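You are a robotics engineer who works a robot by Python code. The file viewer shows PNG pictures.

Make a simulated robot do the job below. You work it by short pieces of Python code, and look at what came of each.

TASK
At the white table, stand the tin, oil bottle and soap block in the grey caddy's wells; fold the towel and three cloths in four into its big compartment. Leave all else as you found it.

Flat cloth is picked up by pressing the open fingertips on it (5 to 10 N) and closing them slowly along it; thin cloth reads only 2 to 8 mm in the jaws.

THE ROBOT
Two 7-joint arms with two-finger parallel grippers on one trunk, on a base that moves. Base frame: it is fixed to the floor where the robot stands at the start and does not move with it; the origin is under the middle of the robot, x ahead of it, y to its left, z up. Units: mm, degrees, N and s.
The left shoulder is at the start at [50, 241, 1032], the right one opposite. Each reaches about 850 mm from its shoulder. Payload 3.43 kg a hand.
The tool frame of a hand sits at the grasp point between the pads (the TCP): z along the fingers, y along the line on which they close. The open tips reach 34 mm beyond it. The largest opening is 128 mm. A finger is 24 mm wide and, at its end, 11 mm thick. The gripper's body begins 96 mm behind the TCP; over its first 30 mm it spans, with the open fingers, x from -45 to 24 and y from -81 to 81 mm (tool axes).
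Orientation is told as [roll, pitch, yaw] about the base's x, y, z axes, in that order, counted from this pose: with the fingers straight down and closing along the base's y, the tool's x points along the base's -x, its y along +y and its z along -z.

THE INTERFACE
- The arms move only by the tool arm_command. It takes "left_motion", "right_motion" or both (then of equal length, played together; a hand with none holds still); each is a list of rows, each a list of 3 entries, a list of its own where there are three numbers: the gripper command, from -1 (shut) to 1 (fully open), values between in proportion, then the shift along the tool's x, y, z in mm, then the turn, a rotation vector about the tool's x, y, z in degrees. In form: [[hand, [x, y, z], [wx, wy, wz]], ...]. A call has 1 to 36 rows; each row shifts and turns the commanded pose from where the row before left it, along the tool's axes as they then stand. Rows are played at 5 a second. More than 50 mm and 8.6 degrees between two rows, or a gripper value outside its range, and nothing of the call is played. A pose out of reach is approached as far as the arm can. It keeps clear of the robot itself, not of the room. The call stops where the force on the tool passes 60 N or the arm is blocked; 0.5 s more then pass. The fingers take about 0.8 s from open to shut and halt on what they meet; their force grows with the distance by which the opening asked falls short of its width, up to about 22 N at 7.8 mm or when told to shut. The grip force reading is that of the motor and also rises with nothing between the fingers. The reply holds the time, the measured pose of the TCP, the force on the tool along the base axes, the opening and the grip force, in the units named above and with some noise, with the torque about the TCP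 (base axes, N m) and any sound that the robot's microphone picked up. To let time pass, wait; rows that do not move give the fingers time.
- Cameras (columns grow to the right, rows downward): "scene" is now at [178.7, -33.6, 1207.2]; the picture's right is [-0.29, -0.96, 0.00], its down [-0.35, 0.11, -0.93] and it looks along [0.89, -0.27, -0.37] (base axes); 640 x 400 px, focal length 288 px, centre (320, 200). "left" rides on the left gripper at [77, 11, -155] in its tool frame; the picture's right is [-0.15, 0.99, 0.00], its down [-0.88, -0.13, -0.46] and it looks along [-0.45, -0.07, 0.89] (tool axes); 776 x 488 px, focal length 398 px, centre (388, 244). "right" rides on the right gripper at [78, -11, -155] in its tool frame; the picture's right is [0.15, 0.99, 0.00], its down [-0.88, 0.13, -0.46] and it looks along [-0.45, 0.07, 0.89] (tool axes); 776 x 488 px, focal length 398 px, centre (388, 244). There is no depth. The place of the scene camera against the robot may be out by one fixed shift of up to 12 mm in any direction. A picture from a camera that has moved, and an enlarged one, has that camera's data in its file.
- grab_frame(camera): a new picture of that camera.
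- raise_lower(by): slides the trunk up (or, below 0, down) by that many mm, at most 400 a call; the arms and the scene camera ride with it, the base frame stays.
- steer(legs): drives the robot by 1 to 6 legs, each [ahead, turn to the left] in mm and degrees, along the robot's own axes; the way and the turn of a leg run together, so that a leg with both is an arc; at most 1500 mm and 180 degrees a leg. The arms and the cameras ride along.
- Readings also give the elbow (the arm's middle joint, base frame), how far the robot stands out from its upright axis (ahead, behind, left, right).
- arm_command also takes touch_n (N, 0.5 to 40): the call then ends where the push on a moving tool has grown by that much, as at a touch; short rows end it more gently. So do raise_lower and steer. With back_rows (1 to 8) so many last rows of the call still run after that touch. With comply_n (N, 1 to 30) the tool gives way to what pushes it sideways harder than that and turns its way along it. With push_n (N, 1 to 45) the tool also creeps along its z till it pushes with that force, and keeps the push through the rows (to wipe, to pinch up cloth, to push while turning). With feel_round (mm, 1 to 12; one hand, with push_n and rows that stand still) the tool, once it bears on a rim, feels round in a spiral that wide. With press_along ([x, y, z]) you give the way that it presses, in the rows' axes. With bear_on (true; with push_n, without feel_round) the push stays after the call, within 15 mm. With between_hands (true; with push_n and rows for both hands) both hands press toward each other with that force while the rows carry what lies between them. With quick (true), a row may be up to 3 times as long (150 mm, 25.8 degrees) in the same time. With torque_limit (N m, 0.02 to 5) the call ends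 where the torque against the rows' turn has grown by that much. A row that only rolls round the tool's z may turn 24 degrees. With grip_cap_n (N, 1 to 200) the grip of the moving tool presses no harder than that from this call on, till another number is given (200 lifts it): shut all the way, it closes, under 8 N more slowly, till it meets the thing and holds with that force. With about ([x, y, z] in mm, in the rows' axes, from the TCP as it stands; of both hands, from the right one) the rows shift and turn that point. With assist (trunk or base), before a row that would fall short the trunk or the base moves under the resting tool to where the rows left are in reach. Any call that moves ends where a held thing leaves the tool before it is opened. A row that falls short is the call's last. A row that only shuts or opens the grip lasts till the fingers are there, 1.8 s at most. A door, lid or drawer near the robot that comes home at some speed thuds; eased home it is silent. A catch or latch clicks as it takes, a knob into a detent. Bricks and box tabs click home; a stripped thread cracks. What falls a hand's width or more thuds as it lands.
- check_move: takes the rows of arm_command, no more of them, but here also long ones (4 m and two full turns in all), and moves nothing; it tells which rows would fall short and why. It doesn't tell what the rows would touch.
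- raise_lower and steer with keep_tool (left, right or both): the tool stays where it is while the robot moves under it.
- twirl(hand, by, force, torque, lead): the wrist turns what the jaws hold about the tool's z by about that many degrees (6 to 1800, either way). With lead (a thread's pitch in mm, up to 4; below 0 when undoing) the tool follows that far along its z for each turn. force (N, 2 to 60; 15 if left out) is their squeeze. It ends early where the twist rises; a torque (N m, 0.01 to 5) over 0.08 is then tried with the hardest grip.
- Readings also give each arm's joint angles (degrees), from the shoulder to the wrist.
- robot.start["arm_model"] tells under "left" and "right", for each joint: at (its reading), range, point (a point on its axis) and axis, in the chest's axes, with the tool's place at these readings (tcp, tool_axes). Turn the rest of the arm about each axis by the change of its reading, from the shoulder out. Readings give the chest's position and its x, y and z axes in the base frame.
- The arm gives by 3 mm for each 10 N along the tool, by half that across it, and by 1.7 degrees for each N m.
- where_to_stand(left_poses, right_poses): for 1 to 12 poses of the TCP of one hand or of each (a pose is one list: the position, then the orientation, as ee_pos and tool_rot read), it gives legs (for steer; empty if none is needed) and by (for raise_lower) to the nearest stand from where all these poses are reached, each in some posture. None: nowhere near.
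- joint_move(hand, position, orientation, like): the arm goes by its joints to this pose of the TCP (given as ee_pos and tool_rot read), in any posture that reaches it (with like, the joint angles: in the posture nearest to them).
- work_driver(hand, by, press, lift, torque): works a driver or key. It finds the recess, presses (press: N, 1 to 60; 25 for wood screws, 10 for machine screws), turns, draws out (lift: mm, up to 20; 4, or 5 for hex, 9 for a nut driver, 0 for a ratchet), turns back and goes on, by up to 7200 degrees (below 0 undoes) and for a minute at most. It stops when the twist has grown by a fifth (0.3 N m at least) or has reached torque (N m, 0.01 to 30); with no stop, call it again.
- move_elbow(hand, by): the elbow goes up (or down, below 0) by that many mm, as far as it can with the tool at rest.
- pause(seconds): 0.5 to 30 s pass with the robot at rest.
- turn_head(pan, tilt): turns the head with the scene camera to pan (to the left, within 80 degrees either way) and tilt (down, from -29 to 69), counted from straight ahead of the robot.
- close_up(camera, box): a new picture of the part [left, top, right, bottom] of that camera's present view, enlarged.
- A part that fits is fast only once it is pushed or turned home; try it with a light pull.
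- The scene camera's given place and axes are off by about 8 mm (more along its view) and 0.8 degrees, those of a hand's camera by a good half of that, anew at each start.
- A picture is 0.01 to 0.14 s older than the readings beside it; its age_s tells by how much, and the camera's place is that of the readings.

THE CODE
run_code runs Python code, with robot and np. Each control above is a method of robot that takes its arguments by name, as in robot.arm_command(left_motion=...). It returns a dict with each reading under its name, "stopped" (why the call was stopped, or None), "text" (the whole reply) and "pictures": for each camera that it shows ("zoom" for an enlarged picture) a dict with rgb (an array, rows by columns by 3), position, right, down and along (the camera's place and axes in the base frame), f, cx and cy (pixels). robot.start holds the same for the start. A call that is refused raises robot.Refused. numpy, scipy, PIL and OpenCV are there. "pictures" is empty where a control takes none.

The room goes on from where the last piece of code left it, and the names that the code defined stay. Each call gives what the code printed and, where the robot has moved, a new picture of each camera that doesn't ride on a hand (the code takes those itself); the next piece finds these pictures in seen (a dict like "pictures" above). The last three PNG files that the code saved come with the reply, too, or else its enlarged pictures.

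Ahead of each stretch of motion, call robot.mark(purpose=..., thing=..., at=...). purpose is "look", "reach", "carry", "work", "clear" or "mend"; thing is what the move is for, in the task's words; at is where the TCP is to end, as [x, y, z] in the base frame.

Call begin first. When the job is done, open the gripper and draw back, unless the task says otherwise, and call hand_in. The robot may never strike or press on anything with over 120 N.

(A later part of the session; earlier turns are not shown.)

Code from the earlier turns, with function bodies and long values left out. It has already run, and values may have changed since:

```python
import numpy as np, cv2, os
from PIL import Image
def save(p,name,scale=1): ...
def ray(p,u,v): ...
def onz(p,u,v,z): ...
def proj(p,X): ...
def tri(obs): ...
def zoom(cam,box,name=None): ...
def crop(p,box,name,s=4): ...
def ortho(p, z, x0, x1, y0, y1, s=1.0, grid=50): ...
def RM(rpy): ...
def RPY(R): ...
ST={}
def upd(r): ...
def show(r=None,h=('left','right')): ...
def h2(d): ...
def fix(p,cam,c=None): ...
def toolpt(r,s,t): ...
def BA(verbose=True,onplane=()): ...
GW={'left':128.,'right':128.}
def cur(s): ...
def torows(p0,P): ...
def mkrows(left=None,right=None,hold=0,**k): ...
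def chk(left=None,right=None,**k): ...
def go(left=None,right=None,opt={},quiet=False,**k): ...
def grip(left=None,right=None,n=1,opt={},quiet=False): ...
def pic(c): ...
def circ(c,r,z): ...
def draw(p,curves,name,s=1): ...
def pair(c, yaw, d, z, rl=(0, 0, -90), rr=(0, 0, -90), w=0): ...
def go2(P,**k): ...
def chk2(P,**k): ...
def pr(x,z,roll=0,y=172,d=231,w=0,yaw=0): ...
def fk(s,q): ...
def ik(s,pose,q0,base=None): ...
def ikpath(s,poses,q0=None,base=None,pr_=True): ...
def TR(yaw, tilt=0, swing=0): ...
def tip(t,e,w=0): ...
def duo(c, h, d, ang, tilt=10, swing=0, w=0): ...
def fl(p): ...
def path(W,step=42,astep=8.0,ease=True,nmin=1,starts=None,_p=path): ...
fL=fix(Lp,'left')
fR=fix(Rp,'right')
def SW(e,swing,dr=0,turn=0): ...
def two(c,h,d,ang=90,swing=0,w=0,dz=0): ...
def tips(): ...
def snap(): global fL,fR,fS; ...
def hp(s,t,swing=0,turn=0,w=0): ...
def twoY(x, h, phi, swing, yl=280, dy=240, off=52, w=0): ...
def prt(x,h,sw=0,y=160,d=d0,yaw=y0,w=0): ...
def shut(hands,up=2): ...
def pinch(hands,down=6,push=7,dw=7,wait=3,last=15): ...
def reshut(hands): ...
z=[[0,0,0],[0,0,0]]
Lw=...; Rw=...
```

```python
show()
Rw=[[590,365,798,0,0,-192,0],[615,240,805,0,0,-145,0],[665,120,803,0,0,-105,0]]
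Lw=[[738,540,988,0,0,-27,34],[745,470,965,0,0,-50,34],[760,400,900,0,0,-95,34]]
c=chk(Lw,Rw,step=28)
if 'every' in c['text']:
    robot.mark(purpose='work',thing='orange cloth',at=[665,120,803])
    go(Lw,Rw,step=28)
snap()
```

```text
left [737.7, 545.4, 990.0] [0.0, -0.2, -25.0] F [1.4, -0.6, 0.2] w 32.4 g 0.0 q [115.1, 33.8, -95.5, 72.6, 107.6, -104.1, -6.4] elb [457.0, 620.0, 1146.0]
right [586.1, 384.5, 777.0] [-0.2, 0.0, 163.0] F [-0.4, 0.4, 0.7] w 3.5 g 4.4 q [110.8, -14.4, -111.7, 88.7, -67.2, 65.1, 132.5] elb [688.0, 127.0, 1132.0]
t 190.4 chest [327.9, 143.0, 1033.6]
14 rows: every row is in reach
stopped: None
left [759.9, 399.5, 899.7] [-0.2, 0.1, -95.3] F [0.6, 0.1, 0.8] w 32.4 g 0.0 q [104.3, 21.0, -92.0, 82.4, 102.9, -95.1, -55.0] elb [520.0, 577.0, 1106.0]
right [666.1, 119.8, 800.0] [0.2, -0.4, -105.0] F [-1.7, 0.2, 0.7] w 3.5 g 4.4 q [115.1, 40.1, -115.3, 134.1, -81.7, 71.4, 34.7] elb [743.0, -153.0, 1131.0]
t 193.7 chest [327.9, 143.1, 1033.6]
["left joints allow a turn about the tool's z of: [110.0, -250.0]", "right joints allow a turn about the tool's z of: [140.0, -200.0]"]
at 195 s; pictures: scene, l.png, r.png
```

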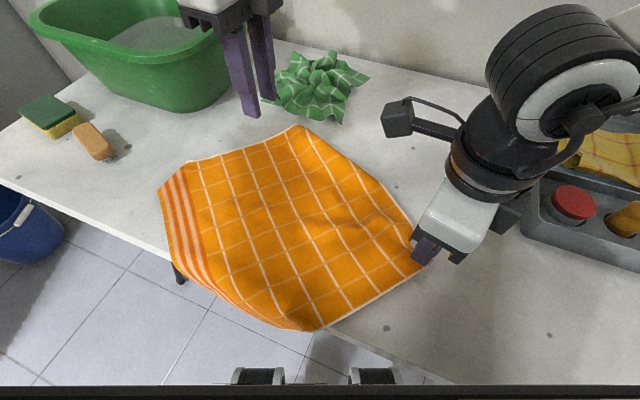

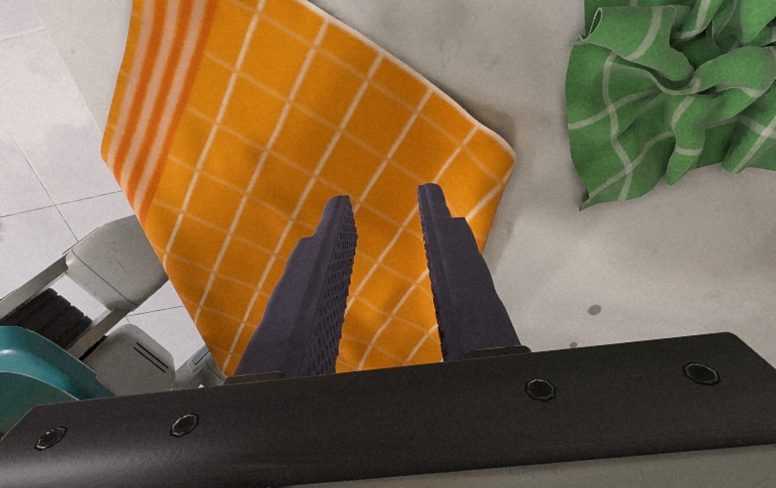

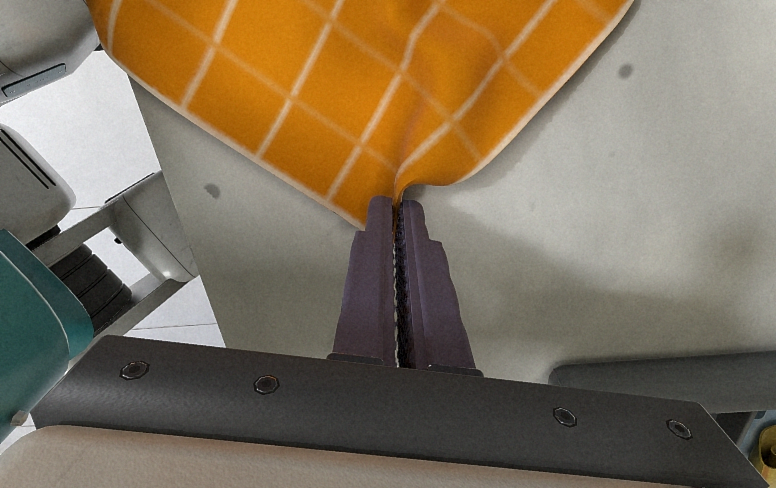

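```python
show()
zl=fix(zoom('left',[400,70,580,290],'l.png'),'left')
O3=fix(zoom('scene',[240,105,420,235],'y.png'),'scene')
O4=fix(zoom('scene',[130,105,450,345]),'scene')
Image.fromarray(ortho(O4,743,480,920,80,680,1.7)).save('o.png')
```

```text
left [759.9, 399.5, 899.7] [-0.2, 0.1, -95.3] F [0.6, 0.1, 0.8] w 32.4 g 0.0 q [104.3, 21.0, -92.0, 82.4, 102.9, -95.1, -55.0] elb [520.0, 577.0, 1106.0]
right [666.1, 119.8, 800.0] [0.2, -0.4, -105.0] F [-1.7, 0.2, 0.7] w 3.5 g 4.4 q [115.1, 40.1, -115.3, 134.1, -81.7, 71.4, 34.7] elb [743.0, -153.0, 1131.0]
t 193.7 chest [327.9, 143.1, 1033.6]
at 195 s; pictures: l.png, y.png, o.png
```

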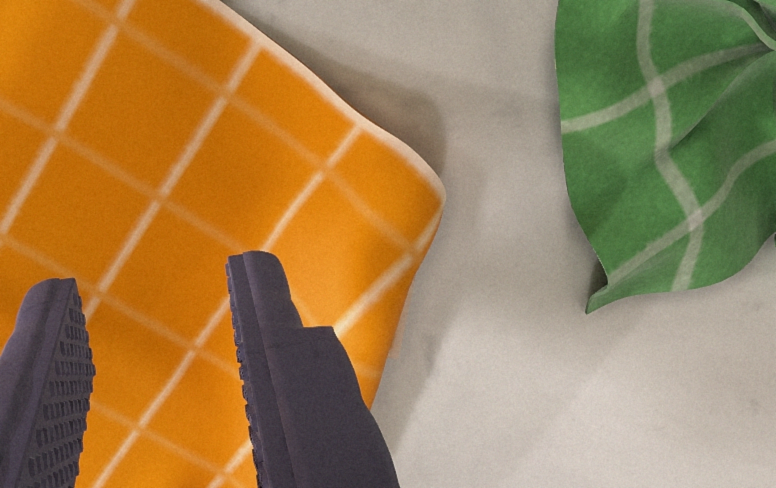

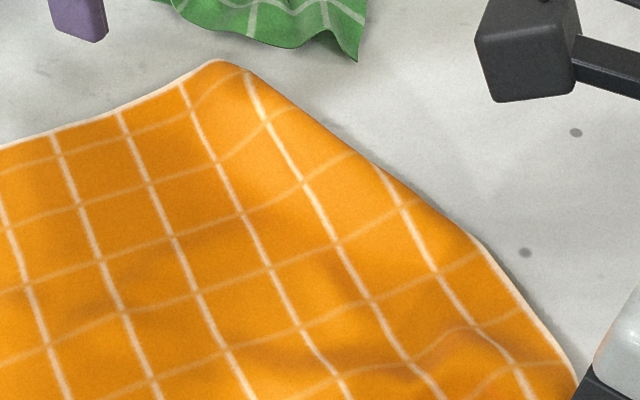

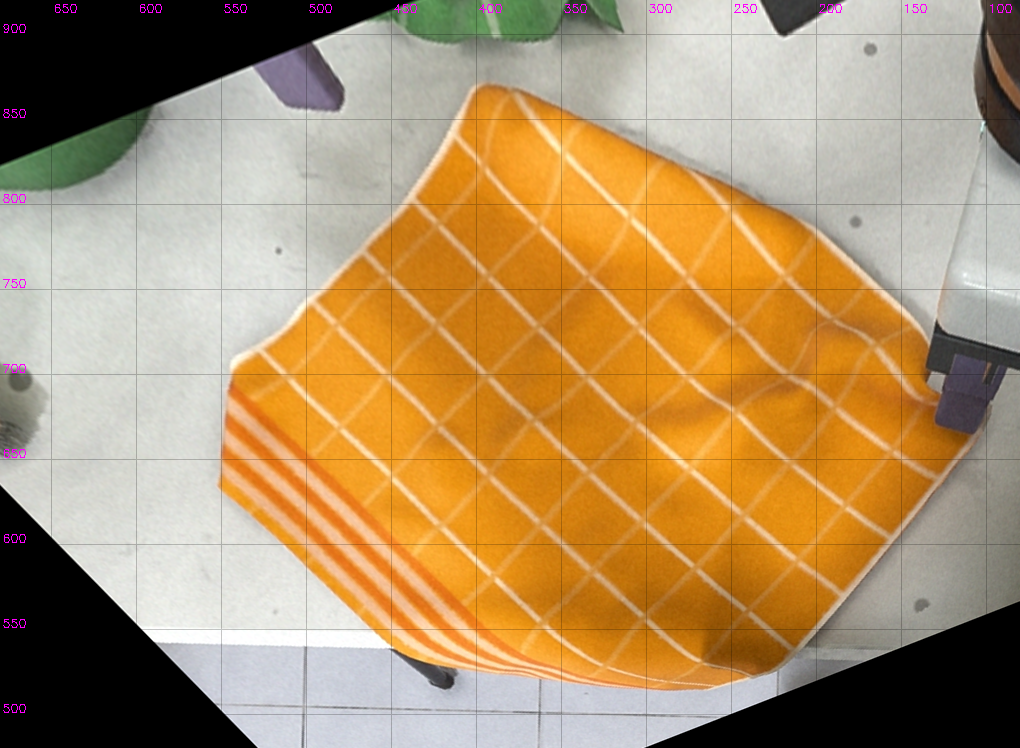

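```python
Rw=[[700,92,800,0,0,-118,0],[735,62,790,0,0,-128,0],[740,58,780,0,0,-130,0]]
c=chk(right=Rw,step=22)
if 'every' in c['text']:
    robot.mark(purpose='work',thing='orange cloth',at=[740,58,780])
    go(right=Rw,step=22)
    robot.mark(purpose='clear',thing='orange cloth',at=[720,80,840])
    grip(right=34,quiet=True)
    go(right=[[738,60,805,0,0,-130,38],[715,85,845,0,0,-130,46]])
snap()
O4=fix(zoom('scene',[130,105,470,345]),'scene')
Image.fromarray(ortho(O4,743,480,920,0,600,1.7)).save('o.png')
```

```text
6 rows: every row is in reach
stopped: None
right [740.0, 57.9, 779.9] [-0.2, 0.2, -129.8] F [-0.5, 0.2, 1.2] w 3.5 g 4.0 q [115.4, 55.9, -122.8, 128.2, -85.8, 72.3, 38.8] elb [715.0, -230.0, 1104.0]
t 196.6 chest [327.9, 143.0, 1033.5]
["right joints allow a turn about the tool's z of: [130.0, -210.0]"]
stopped: None
right [714.7, 85.1, 844.5] [0.2, 0.1, -129.9] F [-0.1, -0.6, -0.1] w 46.0 g 0.1 q [121.5, 51.0, -114.8, 129.6, -74.8, 78.4, 44.1] elb [716.0, -210.0, 1136.0]
t 199.1 chest [328.0, 142.9, 1033.5]
["right joints allow a turn about the tool's z of: [140.0, -220.0]"]
at 199 s; pictures: scene, l.png, r.png, o.png
```

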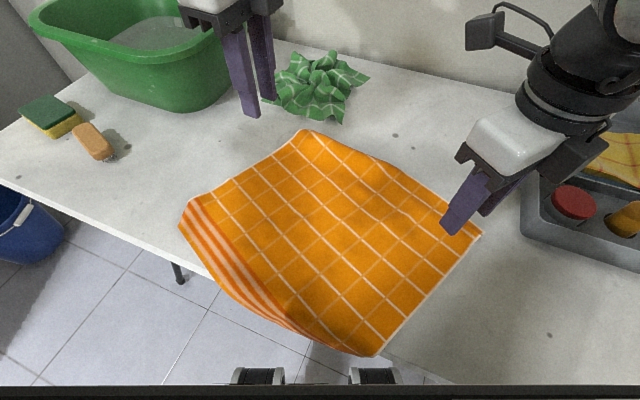

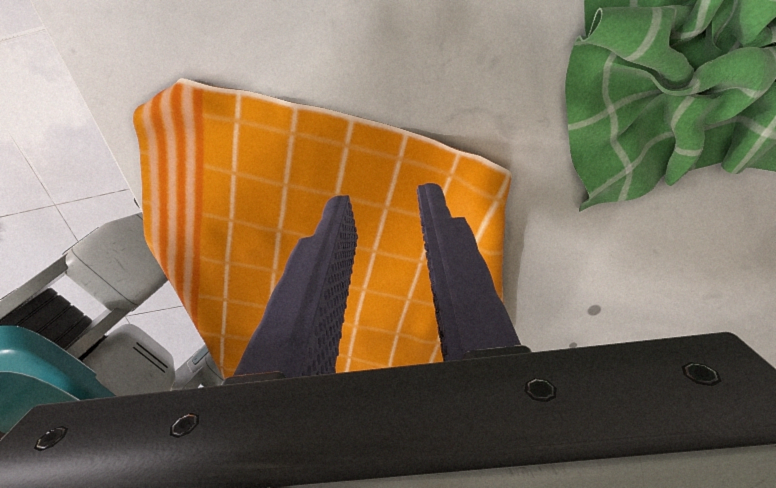

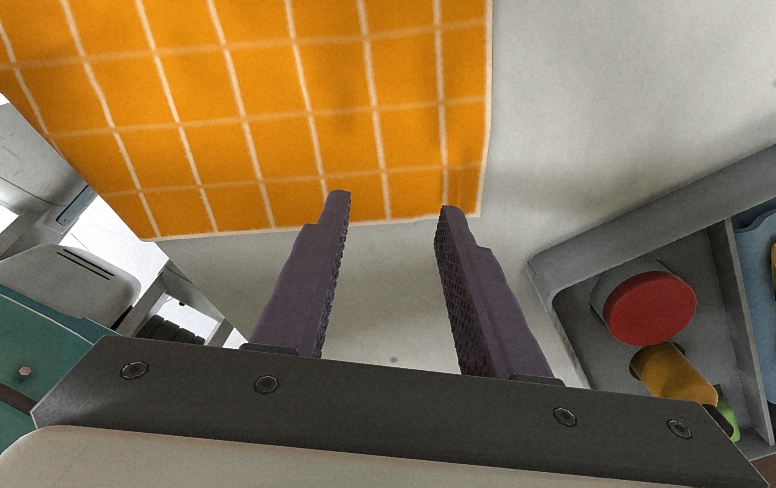

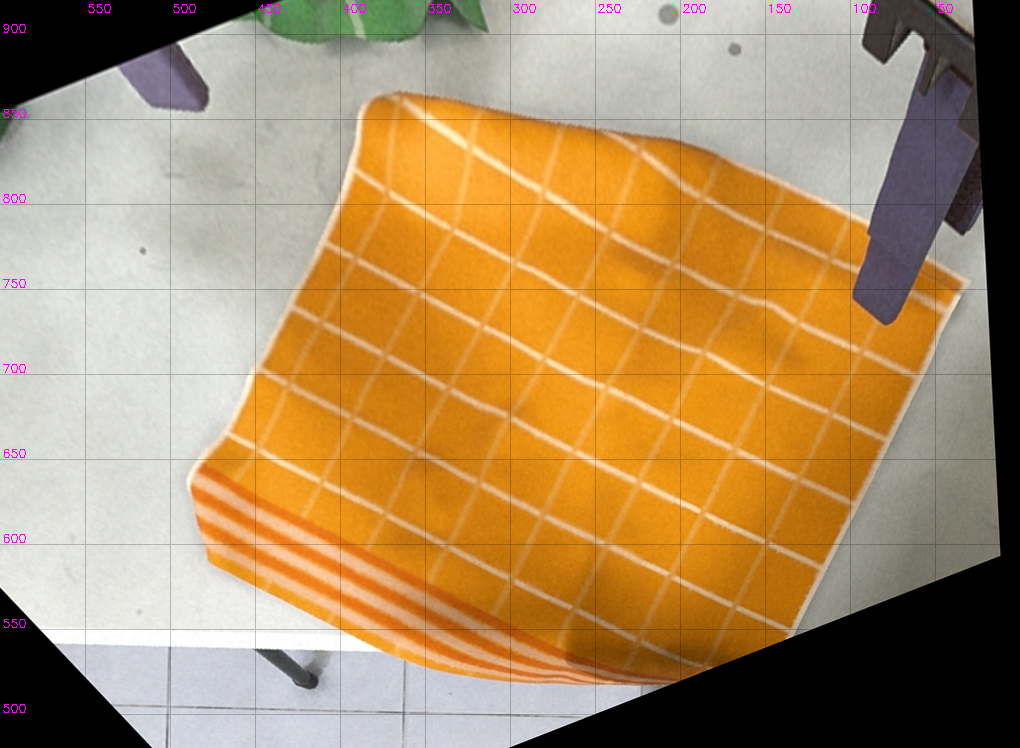

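```python
A=np.array([742,392.]);B=np.array([614.5,135.]);c0=(A+B)/2;d0=np.linalg.norm(A-B);y0=np.degrees(np.arctan2(*(A-B)[::-1]))-90
print(c0,d0,y0)
a=pair(c0,y0,d0,808,w=46);b=pair(c0,y0,d0,782,w=46)
Lw=[[750,396,850,0,0,-108,42],a[0],b[0]];Rw=[[655,115,840,0,0,-122,46],a[1],b[1]]
c=chk(Lw,Rw,step=32)
if 'every' in c['text']:
    robot.mark(purpose='reach',thing='orange cloth',at=[614.5,135,777])
    go(Lw,Rw,step=32)
snap()
```

```text
[678.25 263.5 ] 286.88891578448965 -26.38642111043523
6 rows: every row is in reach
stopped: None
left [741.6, 392.2, 781.4] [0.1, 0.0, -116.4] F [-0.5, 0.7, -0.1] w 46.0 g 0.1 q [93.1, 23.9, -97.1, 91.3, 92.7, -84.0, -70.7] elb [518.0, 592.0, 1047.0]
right [613.9, 135.8, 782.6] [-0.2, 0.0, -116.6] F [-0.5, 1.4, 1.7] w 46.0 g 0.1 q [113.5, 31.0, -115.5, 139.1, -85.8, 66.5, 60.7] elb [753.0, -104.0, 1136.0]
t 200.8 chest [327.9, 143.0, 1034.1]
["left joints allow a turn about the tool's z of: [100.0, -240.0]", "right joints allow a turn about the tool's z of: [110.0, -230.0]"]
at 201 s; pictures: scene, l.png, r.png
```

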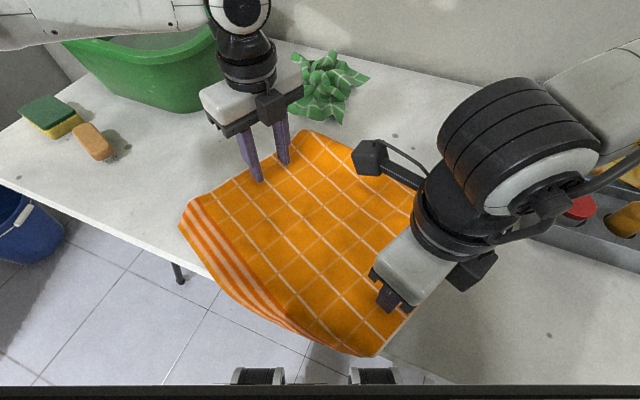

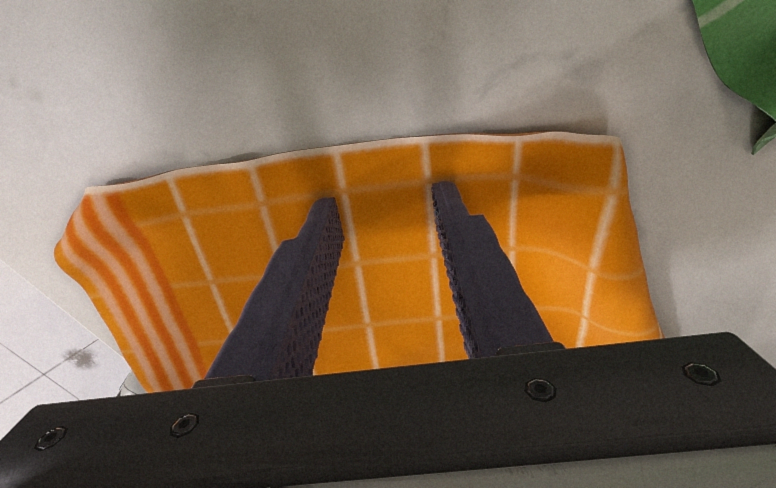

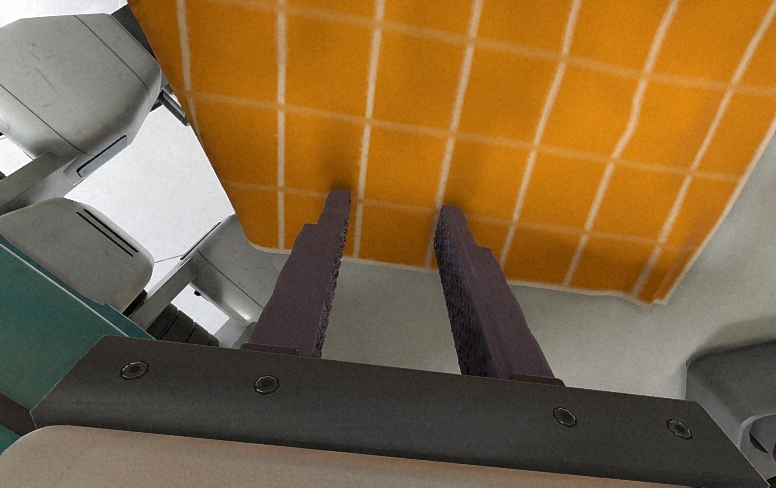

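```python
def pinch(hands,down=6,push=7,dw=7,wait=3,last=16):
    a={}
    n=max(1,int(round((max(GW[s] for s in hands)-last)/dw)))
    for s in hands:
        w=GW[s];g=w/64-1
        rows=[[g,[0,0,down/2],[0,0,0]]]*2+[[g,[0,0,0],[0,0,0]]]*wait
        rows+=[[float((w+(last-w)*(i+1)/n)/64-1),[0,0,0],[0,0,0]] for i in range(n)]
        a[s+'_motion']=rows;GW[s]=0
    r=robot.arm_command(**a,push_n=push);show(r,hands)
    r=robot.arm_command(**{s+'_motion':[[-1,[0,0,0],[0,0,0]]] for s in hands});show(r,hands)
    return r
robot.mark(purpose='work',thing='orange cloth',at=[614.5,135,776])
pinch(['left','right'])
snap()
```

```text
stopped: None
left [742.7, 391.9, 776.3] [0.2, -0.1, -116.2] F [0.4, 0.2, 8.6] w 15.2 g 0.9 q [92.3, 23.7, -97.0, 90.8, 92.1, -83.6, -70.8] elb [519.0, 591.0, 1043.0]
right [614.5, 136.2, 776.5] [-0.2, -0.1, -116.7] F [-0.9, 2.0, 5.0] w 14.0 g 0.4 q [112.5, 30.7, -116.2, 138.7, -87.1, 66.3, 60.9] elb [755.0, -102.0, 1132.0]
t 203.5 chest [327.3, 142.8, 1034.2]
stopped: None
left [742.7, 392.0, 776.4] [0.1, 0.1, -116.2] F [0.3, 1.8, 7.2] w 8.6 g 20.7 q [92.3, 23.6, -97.1, 90.8, 91.9, -83.8, -70.6] elb [519.0, 591.0, 1043.0]
right [614.3, 136.1, 776.4] [-0.5, 0.0, -116.7] F [-1.6, 0.6, 6.5] w 9.0 g 22.1 q [112.4, 31.1, -116.2, 138.7, -87.1, 66.1, 60.7] elb [755.0, -104.0, 1131.0]
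t 205.8 chest [327.3, 142.7, 1034.2]
at 206 s; pictures: scene, l.png, r.png
```

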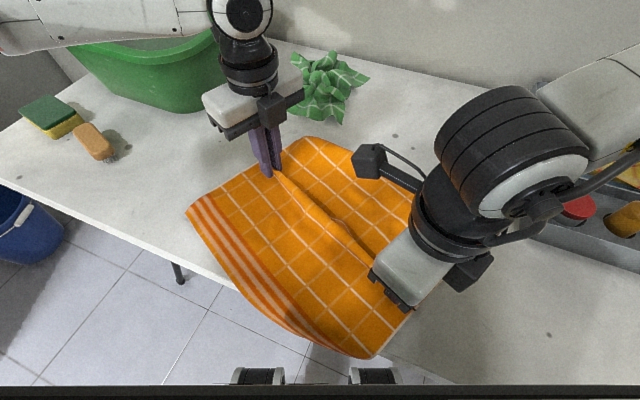

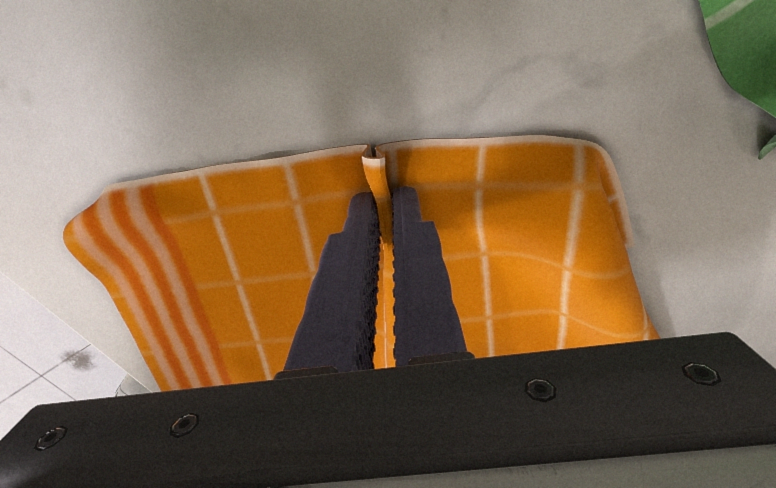

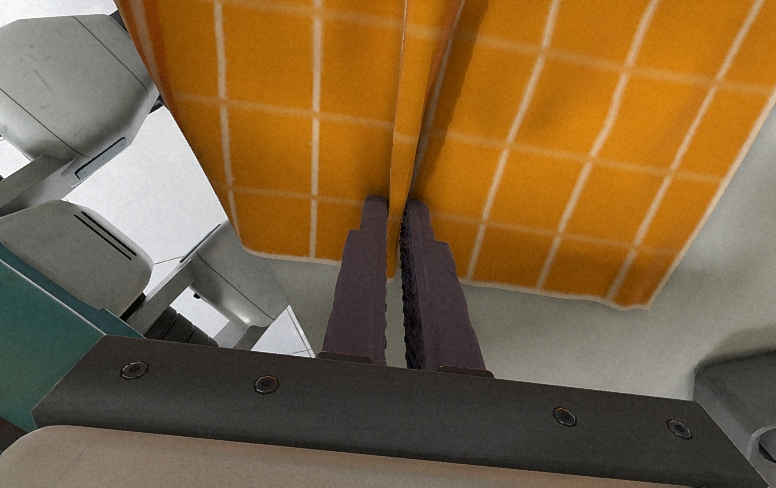

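```python
P=[pair(c0,y0,d0,835),pair(c0+[8,15],y0+8,d0,925),pair((672,335),2,d0,975),pair((648,412),27,d0,980)]
c=chk2(P,step=32)
if 'every' in c['text']:
    robot.mark(purpose='work',thing='orange cloth',at=[850,40,785])
    go2(P,step=32)
snap()
```

```text
13 rows: every row is in reach
stopped: None
left [582.7, 540.7, 976.4] [-0.1, 0.2, -63.3] F [2.3, -0.4, 2.2] w 3.5 g 22.0 q [116.3, 59.5, -87.7, 110.8, 112.2, -108.3, -29.6] elb [338.0, 682.0, 1112.0]
right [712.6, 285.3, 977.5] [0.1, -0.3, -62.9] F [-0.9, 0.7, 0.4] w 8.6 g 21.3 q [118.1, 13.1, -92.0, 88.5, -62.9, 95.3, -19.6] elb [733.0, -12.0, 1178.0]
t 209.1 chest [328.0, 143.1, 1034.1]
["left joints allow a turn about the tool's z of: [140.0, -210.0]", "right joints allow a turn about the tool's z of: [230.0, -150.0]"]
at 210 s; pictures: scene, l.png, r.png
```

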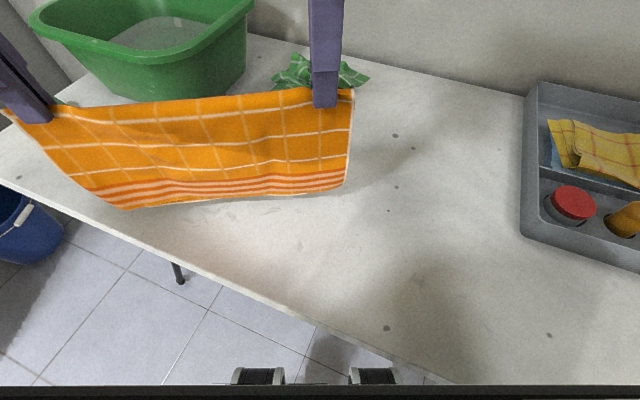

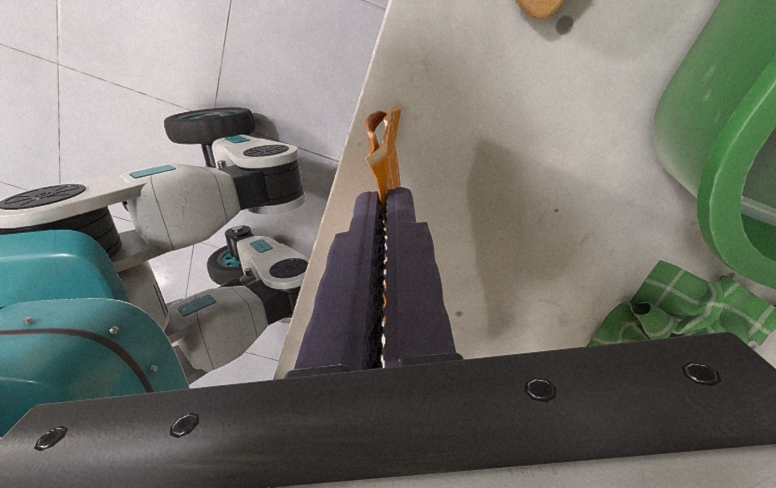

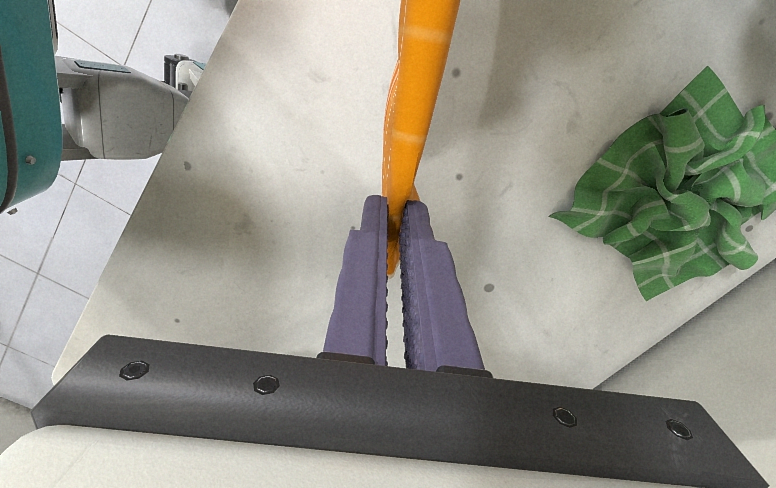

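```python
r=robot.steer(legs=[[50,-34]]);show(r);print(r['robot x, y, heading'])
snap()
zl=fix(zoom('left',[320,90,460,210],'l.png'),'left')
Z=fix(zoom('scene',[0,70,400,260],'y.png'),'scene')
```

```text
stopped: None
left [810.4, 334.9, 976.3] [0.1, -0.2, -97.1] F [1.1, 0.8, -1.1] w 3.5 g 22.0 q [116.2, 59.8, -87.5, 111.0, 112.2, -108.0, -29.4] elb [686.0, 590.0, 1111.0]
right [775.5, 50.7, 977.3] [0.1, -0.3, -96.9] F [-0.4, 0.8, 1.4] w 9.0 g 21.4 q [118.1, 13.1, -92.0, 88.5, -62.9, 95.3, -19.5] elb [627.0, -207.0, 1178.0]
t 212.4 chest [377.3, 147.2, 1034.1]
[377.7, 147.2, -12.4]
at 214 s; pictures: scene, r.png, l.png, y.png
```

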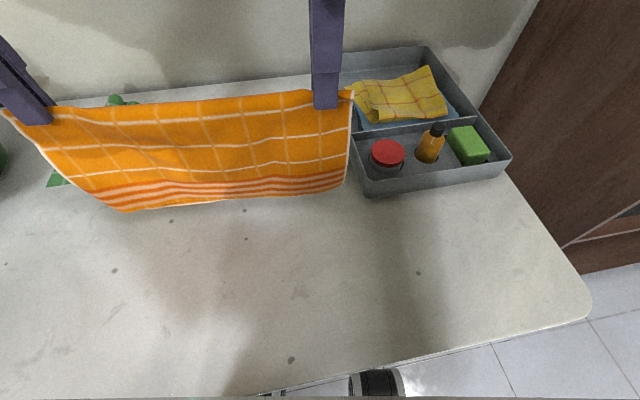

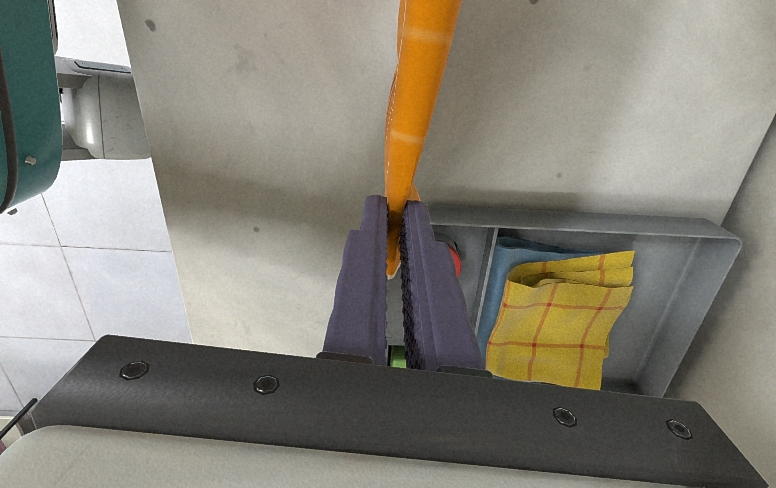

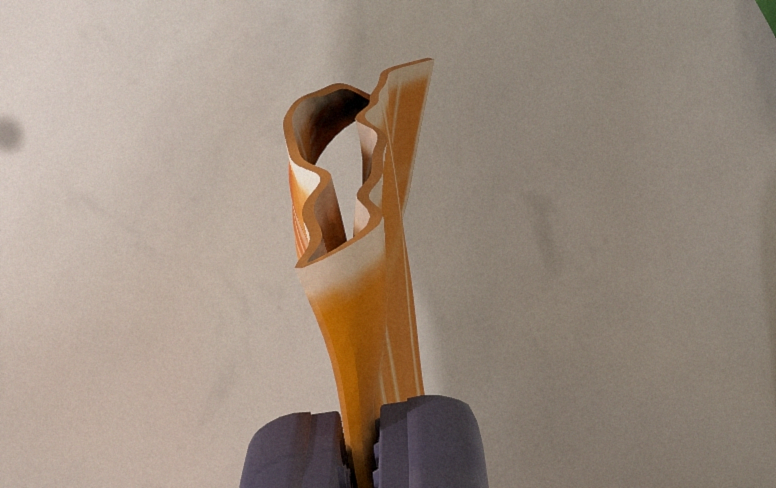

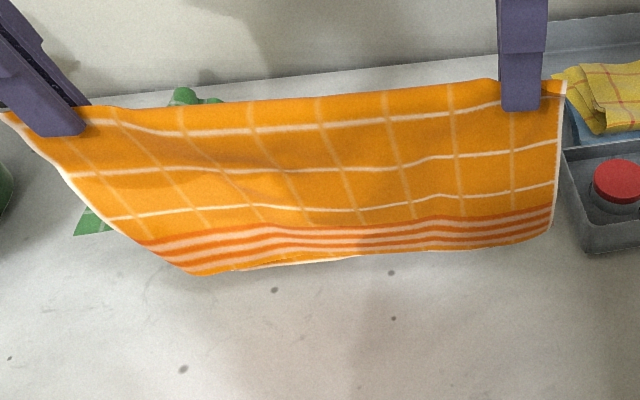

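```python
def prt(x,h,sw=0,y=170,d=None,yaw=0,w=0):
    d=d0 if d is None else d
    v=np.array([-np.sin(np.radians(yaw)),np.cos(np.radians(yaw))])*d/2
    e=SW(np.array([0,0,-90.]),sw,yaw,yaw)
    return tip([x+v[0],y+v[1],h],e,w),tip([x-v[0],y-v[1],h],e,w)
P=[prt(845,930,8,y=178,yaw=-3),prt(868,908,12,y=172,yaw=-2)]
P2=[prt(850,893,12,y=172,yaw=-2),prt(805,868,12,y=172,yaw=-2),prt(742,812,10,y=172,yaw=-2),prt(700,750,8,y=172,yaw=-2)]
c=chk2(P+P2,step=20)
if 'every' in c['text']:
    robot.mark(purpose='work',thing='orange cloth',at=fl(P2[-1][1][:3]))
    go2(P+P2,step=20)
snap()
```

```text
18 rows: left hand would fall short: row 15, 16, 17 (row 15: joint 4 at its end (1 is at the shoulder); short by 17.0 mm and 0.0 degrees; the last pose is in reach with the trunk moved by 100.0 mm; with assist the robot looks for a place from which the rows are in reach)
at 214 s; pictures: scene, l.png, r.png
```

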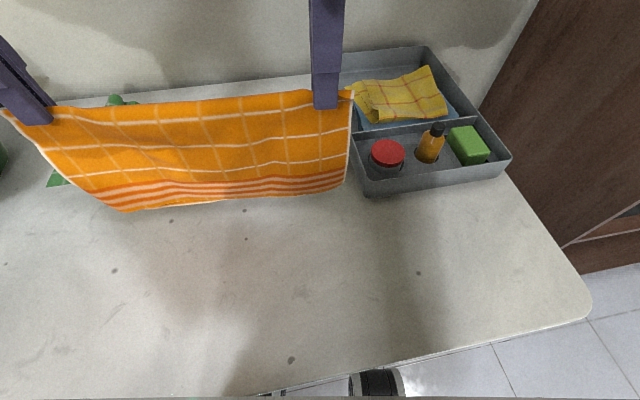

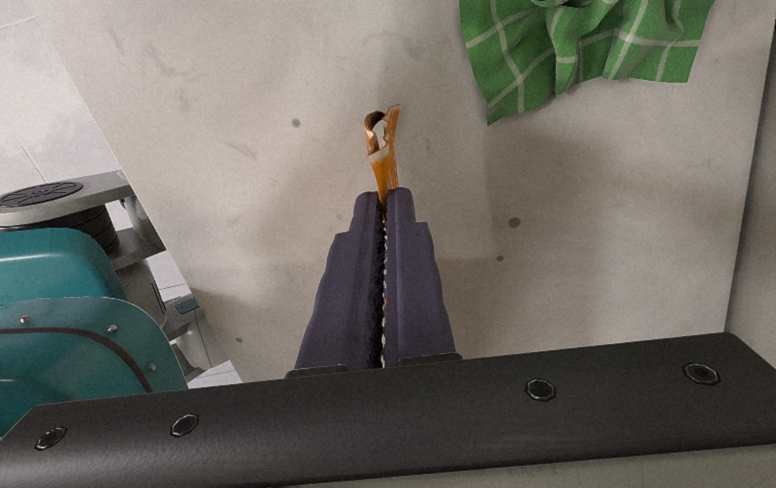

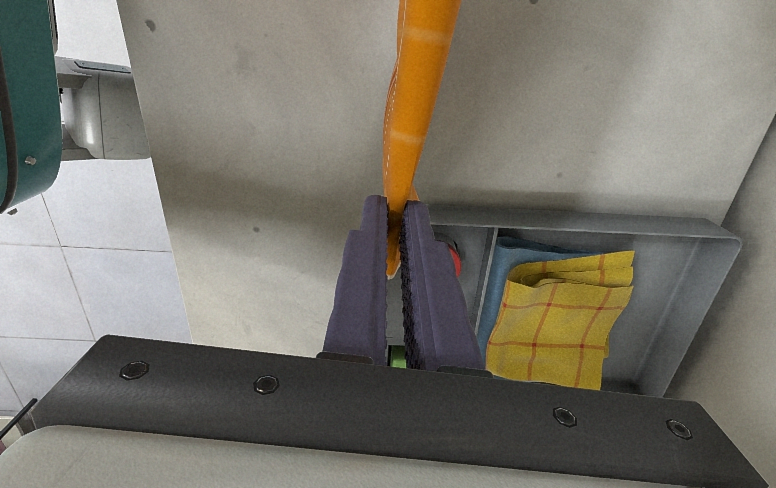

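```python
P=[prt(845,930,6,y=178,yaw=-3),prt(872,908,10,y=172,yaw=-3)]
P2=[prt(855,893,10,y=172,yaw=-3),prt(812,868,8,y=172,yaw=-3),prt(750,812,5,y=172,yaw=-3),prt(710,749,3,y=172,yaw=-3)]
c=chk2(P+P2,step=20)
if 'every' in c['text']:
    robot.mark(purpose='work',thing='orange cloth',at=fl(P2[-1][1][:3]))
    go2(P+P2,step=20)
snap()
```

```text
18 rows: every row is in reach
stopped: None
left [715.6, 315.4, 783.3] [3.0, 0.2, -93.0] F [2.3, -0.8, 2.6] w 3.5 g 22.4 q [95.2, 67.2, -99.8, 142.8, 84.2, -85.3, -4.6] elb [674.0, 613.0, 1044.0]
right [699.9, 28.7, 782.8] [3.2, 0.1, -92.9] F [0.1, 1.5, -0.1] w 9.0 g 22.0 q [103.9, 21.6, -106.6, 120.3, -87.6, 73.6, -2.7] elb [634.0, -255.0, 1100.0]
t 217.8 chest [377.2, 147.2, 1035.0]
["left joints allow a turn about the tool's z of: [160.0, -170.0]", "right joints allow a turn about the tool's z of: [210.0, -160.0]"]
at 218 s; pictures: scene, l.png, r.png
```

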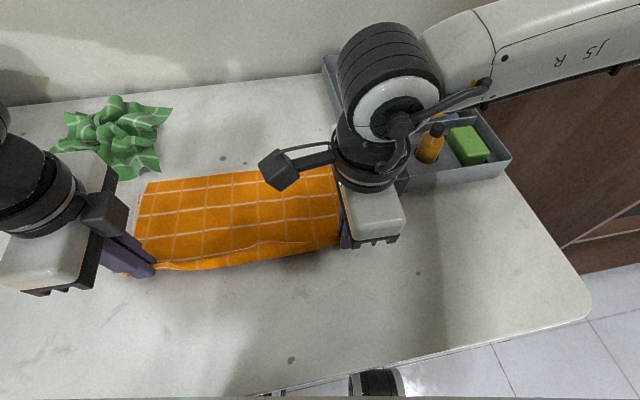

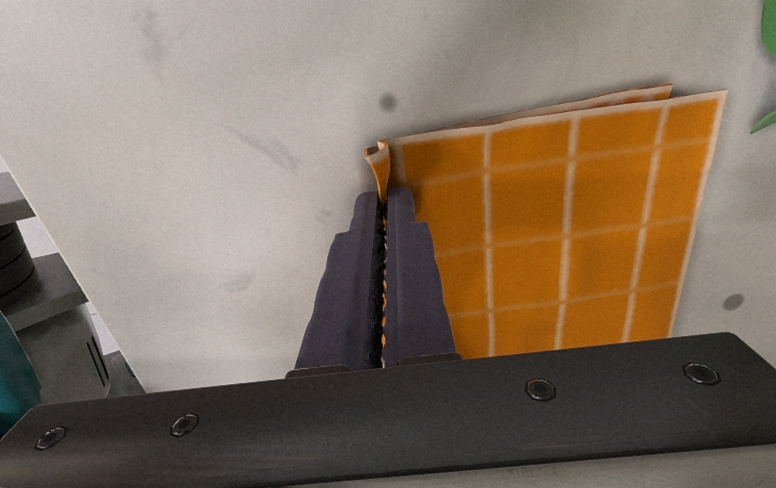

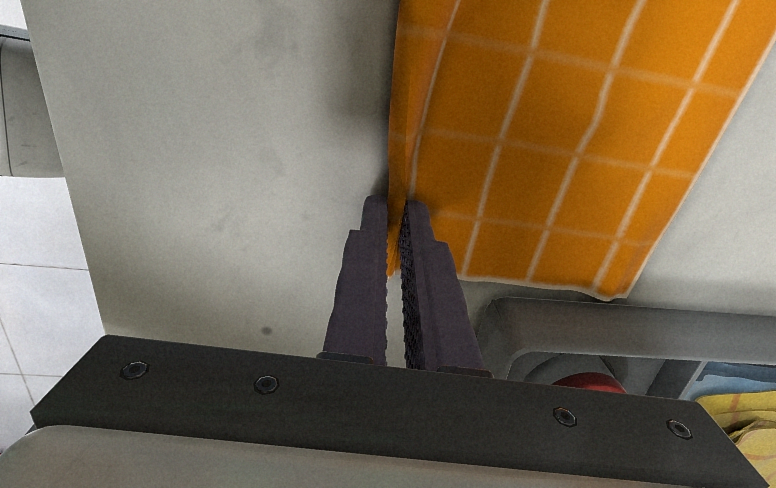

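```python
robot.mark(purpose='clear',thing='orange cloth',at=[720,30,850])
grip(32,32,quiet=True)
go2([prt(711,775,3,y=172,yaw=-3,w=34),prt(722,812,0,y=172,yaw=-3,w=40)])
snap()
Z=fix(zoom('scene',[100,140,390,310]),'scene')
a=ortho(Z,745,650,920,-40,380,2.2);b=ortho(fL,745,650,920,-40,380,2.2)
Image.fromarray(np.vstack([a,b])).save('o.png')
```

```text
stopped: None
left [730.0, 315.9, 846.4] [-0.1, -0.4, -93.0] F [0.0, -0.4, 0.9] w 40.6 g 0.1 q [104.4, 66.6, -94.2, 136.8, 100.6, -91.6, -10.3] elb [672.0, 612.0, 1068.0]
right [715.2, 29.1, 846.3] [-0.3, 0.1, -92.9] F [-1.1, 0.2, 0.6] w 39.8 g 0.1 q [108.2, 22.0, -99.6, 113.4, -75.1, 81.0, -10.9] elb [627.0, -255.0, 1124.0]
t 219.8 chest [377.3, 147.3, 1034.7]
["left joints allow a turn about the tool's z of: [160.0, -180.0]", "right joints allow a turn about the tool's z of: [230.0, -160.0]"]
at 220 s; pictures: scene, l.png, r.png, o.png
```

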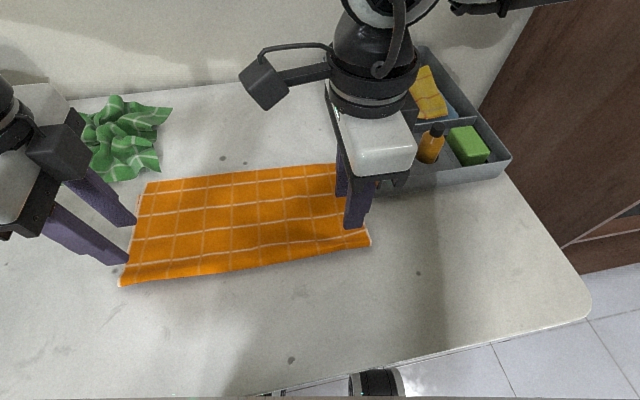

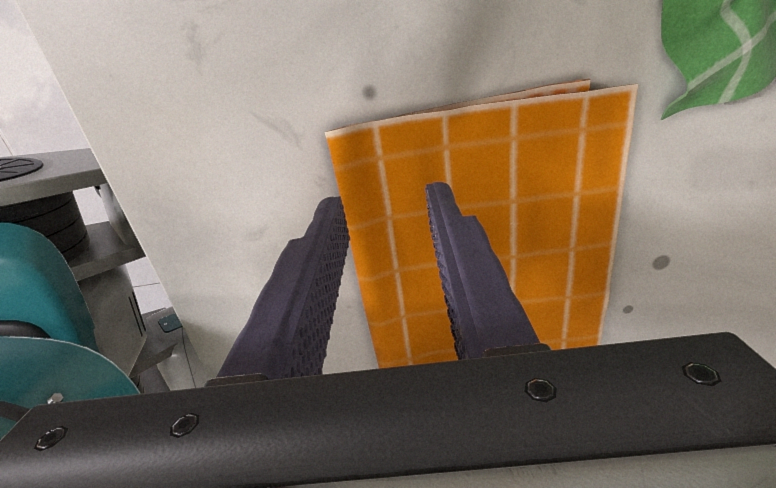

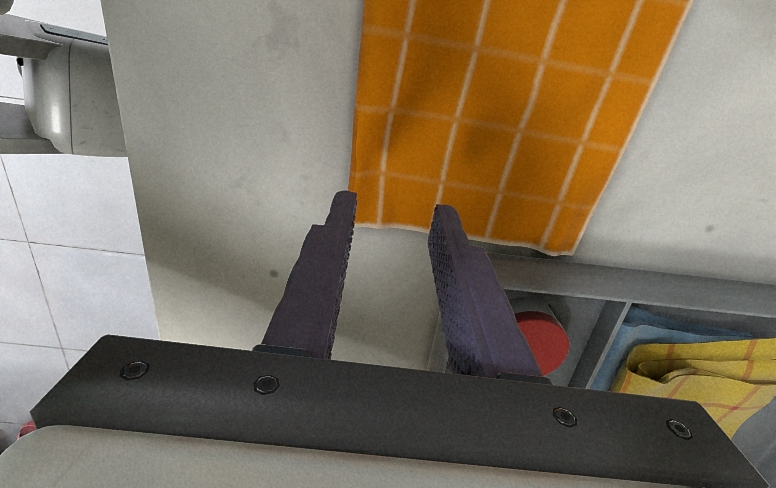

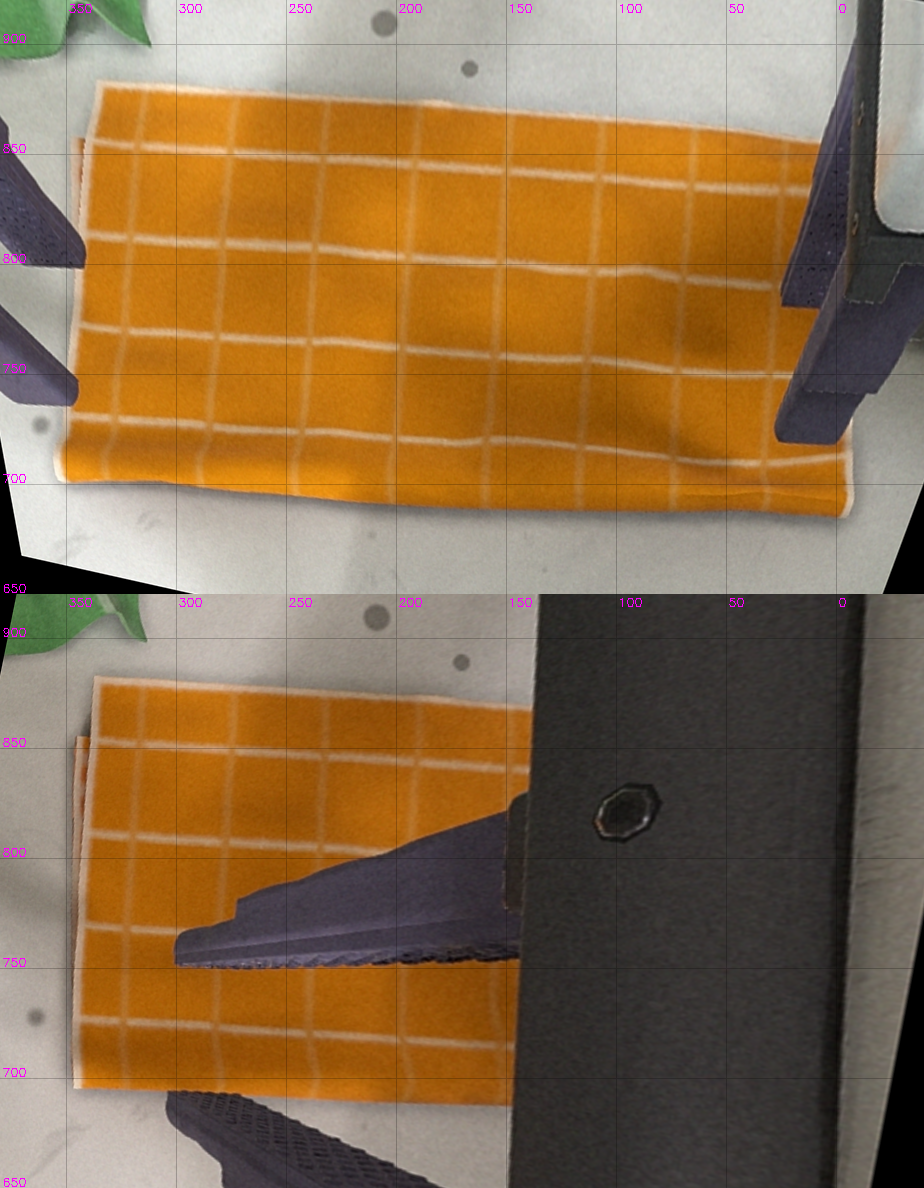

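```python
print('right edge',onz(fR,573,254,750),onz(fR,357,226,752),onz(fR,470,241,746))
D=114;cc=(773,173.5);an=177
a=duo(cc,778,D,an,w=56);b=duo(cc,753,D,an,w=56)
Lw=[[722,280,852,0,-4,-58,46],[710,200,840,0,-9,-12,56],a[0],b[0]]
Rw=[[790,55,852,0,-4,-130,46],[842,140,840,0,-9,-174,56],a[1],b[1]]
c=chk(Lw,Rw)
if 'every row' in c['text']:
    robot.mark(purpose='reach',thing='orange cloth',at=fl(b[1][:3]))
    go(Lw,Rw)
snap()
```

```text
right edge [850.66 -13.49 750.  ] [692.76  -6.78 752.  ] [775.27 -12.9  746.  ]
14 rows: every row is in reach
stopped: None
left [710.4, 176.7, 785.4] [0.3, -10.2, -2.9] F [-0.7, -0.5, 0.2] w 54.2 g 0.0 q [101.4, 30.7, -104.2, 134.6, 81.8, -81.5, 113.9] elb [775.0, 451.0, 1083.0]
right [835.7, 169.8, 785.7] [0.3, -10.2, 177.0] F [-1.6, 0.7, 1.4] w 55.8 g 0.0 q [98.1, -17.8, -109.0, 49.5, -61.7, 85.4, 53.4] elb [679.0, -51.0, 1068.0]
t 223.1 chest [377.2, 147.3, 1033.5]
["left joints allow a turn about the tool's z of: [280.0, -60.0]", "right joints allow a turn about the tool's z of: [0.0, -220.0]"]
at 223 s; pictures: scene, l.png, r.png
```

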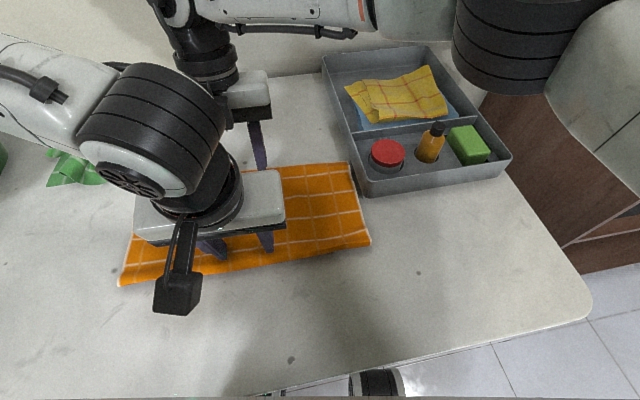

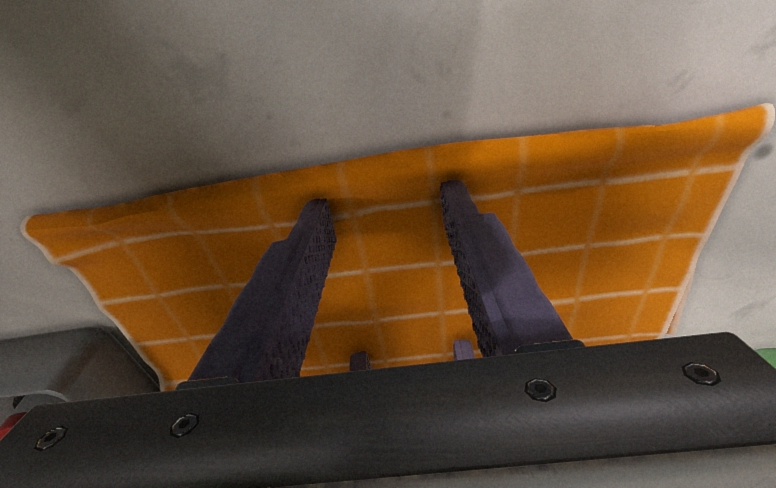

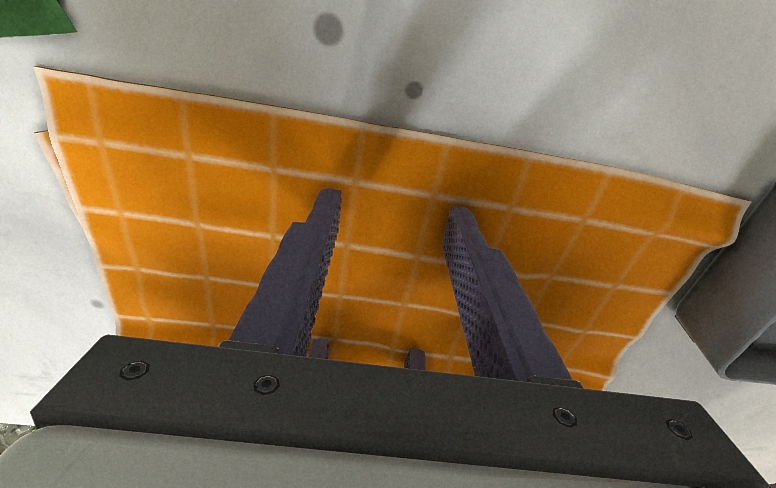

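```python
robot.mark(purpose='work',thing='orange cloth',at=[835,170,778])
pinch(['left','right'],last=18)
snap()
```

```text
stopped: None
left [711.3, 176.7, 779.1] [0.1, -10.2, -3.0] F [1.2, -2.6, 7.0] w 17.2 g 1.2 q [100.5, 30.9, -104.9, 134.4, 80.4, -81.1, 113.8] elb [775.0, 452.0, 1079.0]
right [834.9, 169.8, 779.3] [0.0, -9.8, 176.6] F [0.8, 0.3, 7.5] w 17.6 g 0.5 q [97.6, -17.3, -109.3, 50.6, -62.2, 84.1, 54.3] elb [679.0, -54.0, 1065.0]
t 227.0 chest [376.7, 147.2, 1033.4]
stopped: None
left [712.1, 176.5, 779.3] [0.0, -10.2, -2.9] F [1.7, 0.5, 9.7] w 8.6 g 18.0 q [100.4, 31.0, -104.8, 134.3, 80.4, -81.0, 113.6] elb [775.0, 453.0, 1078.0]
right [834.2, 170.3, 779.4] [0.1, -9.9, 176.8] F [-2.0, 1.6, 6.8] w 8.2 g 16.1 q [97.6, -17.5, -109.3, 50.4, -62.1, 84.2, 54.0] elb [679.0, -53.0, 1065.0]
t 228.6 chest [376.6, 147.3, 1033.4]
at 229 s; pictures: scene, l.png, r.png
```

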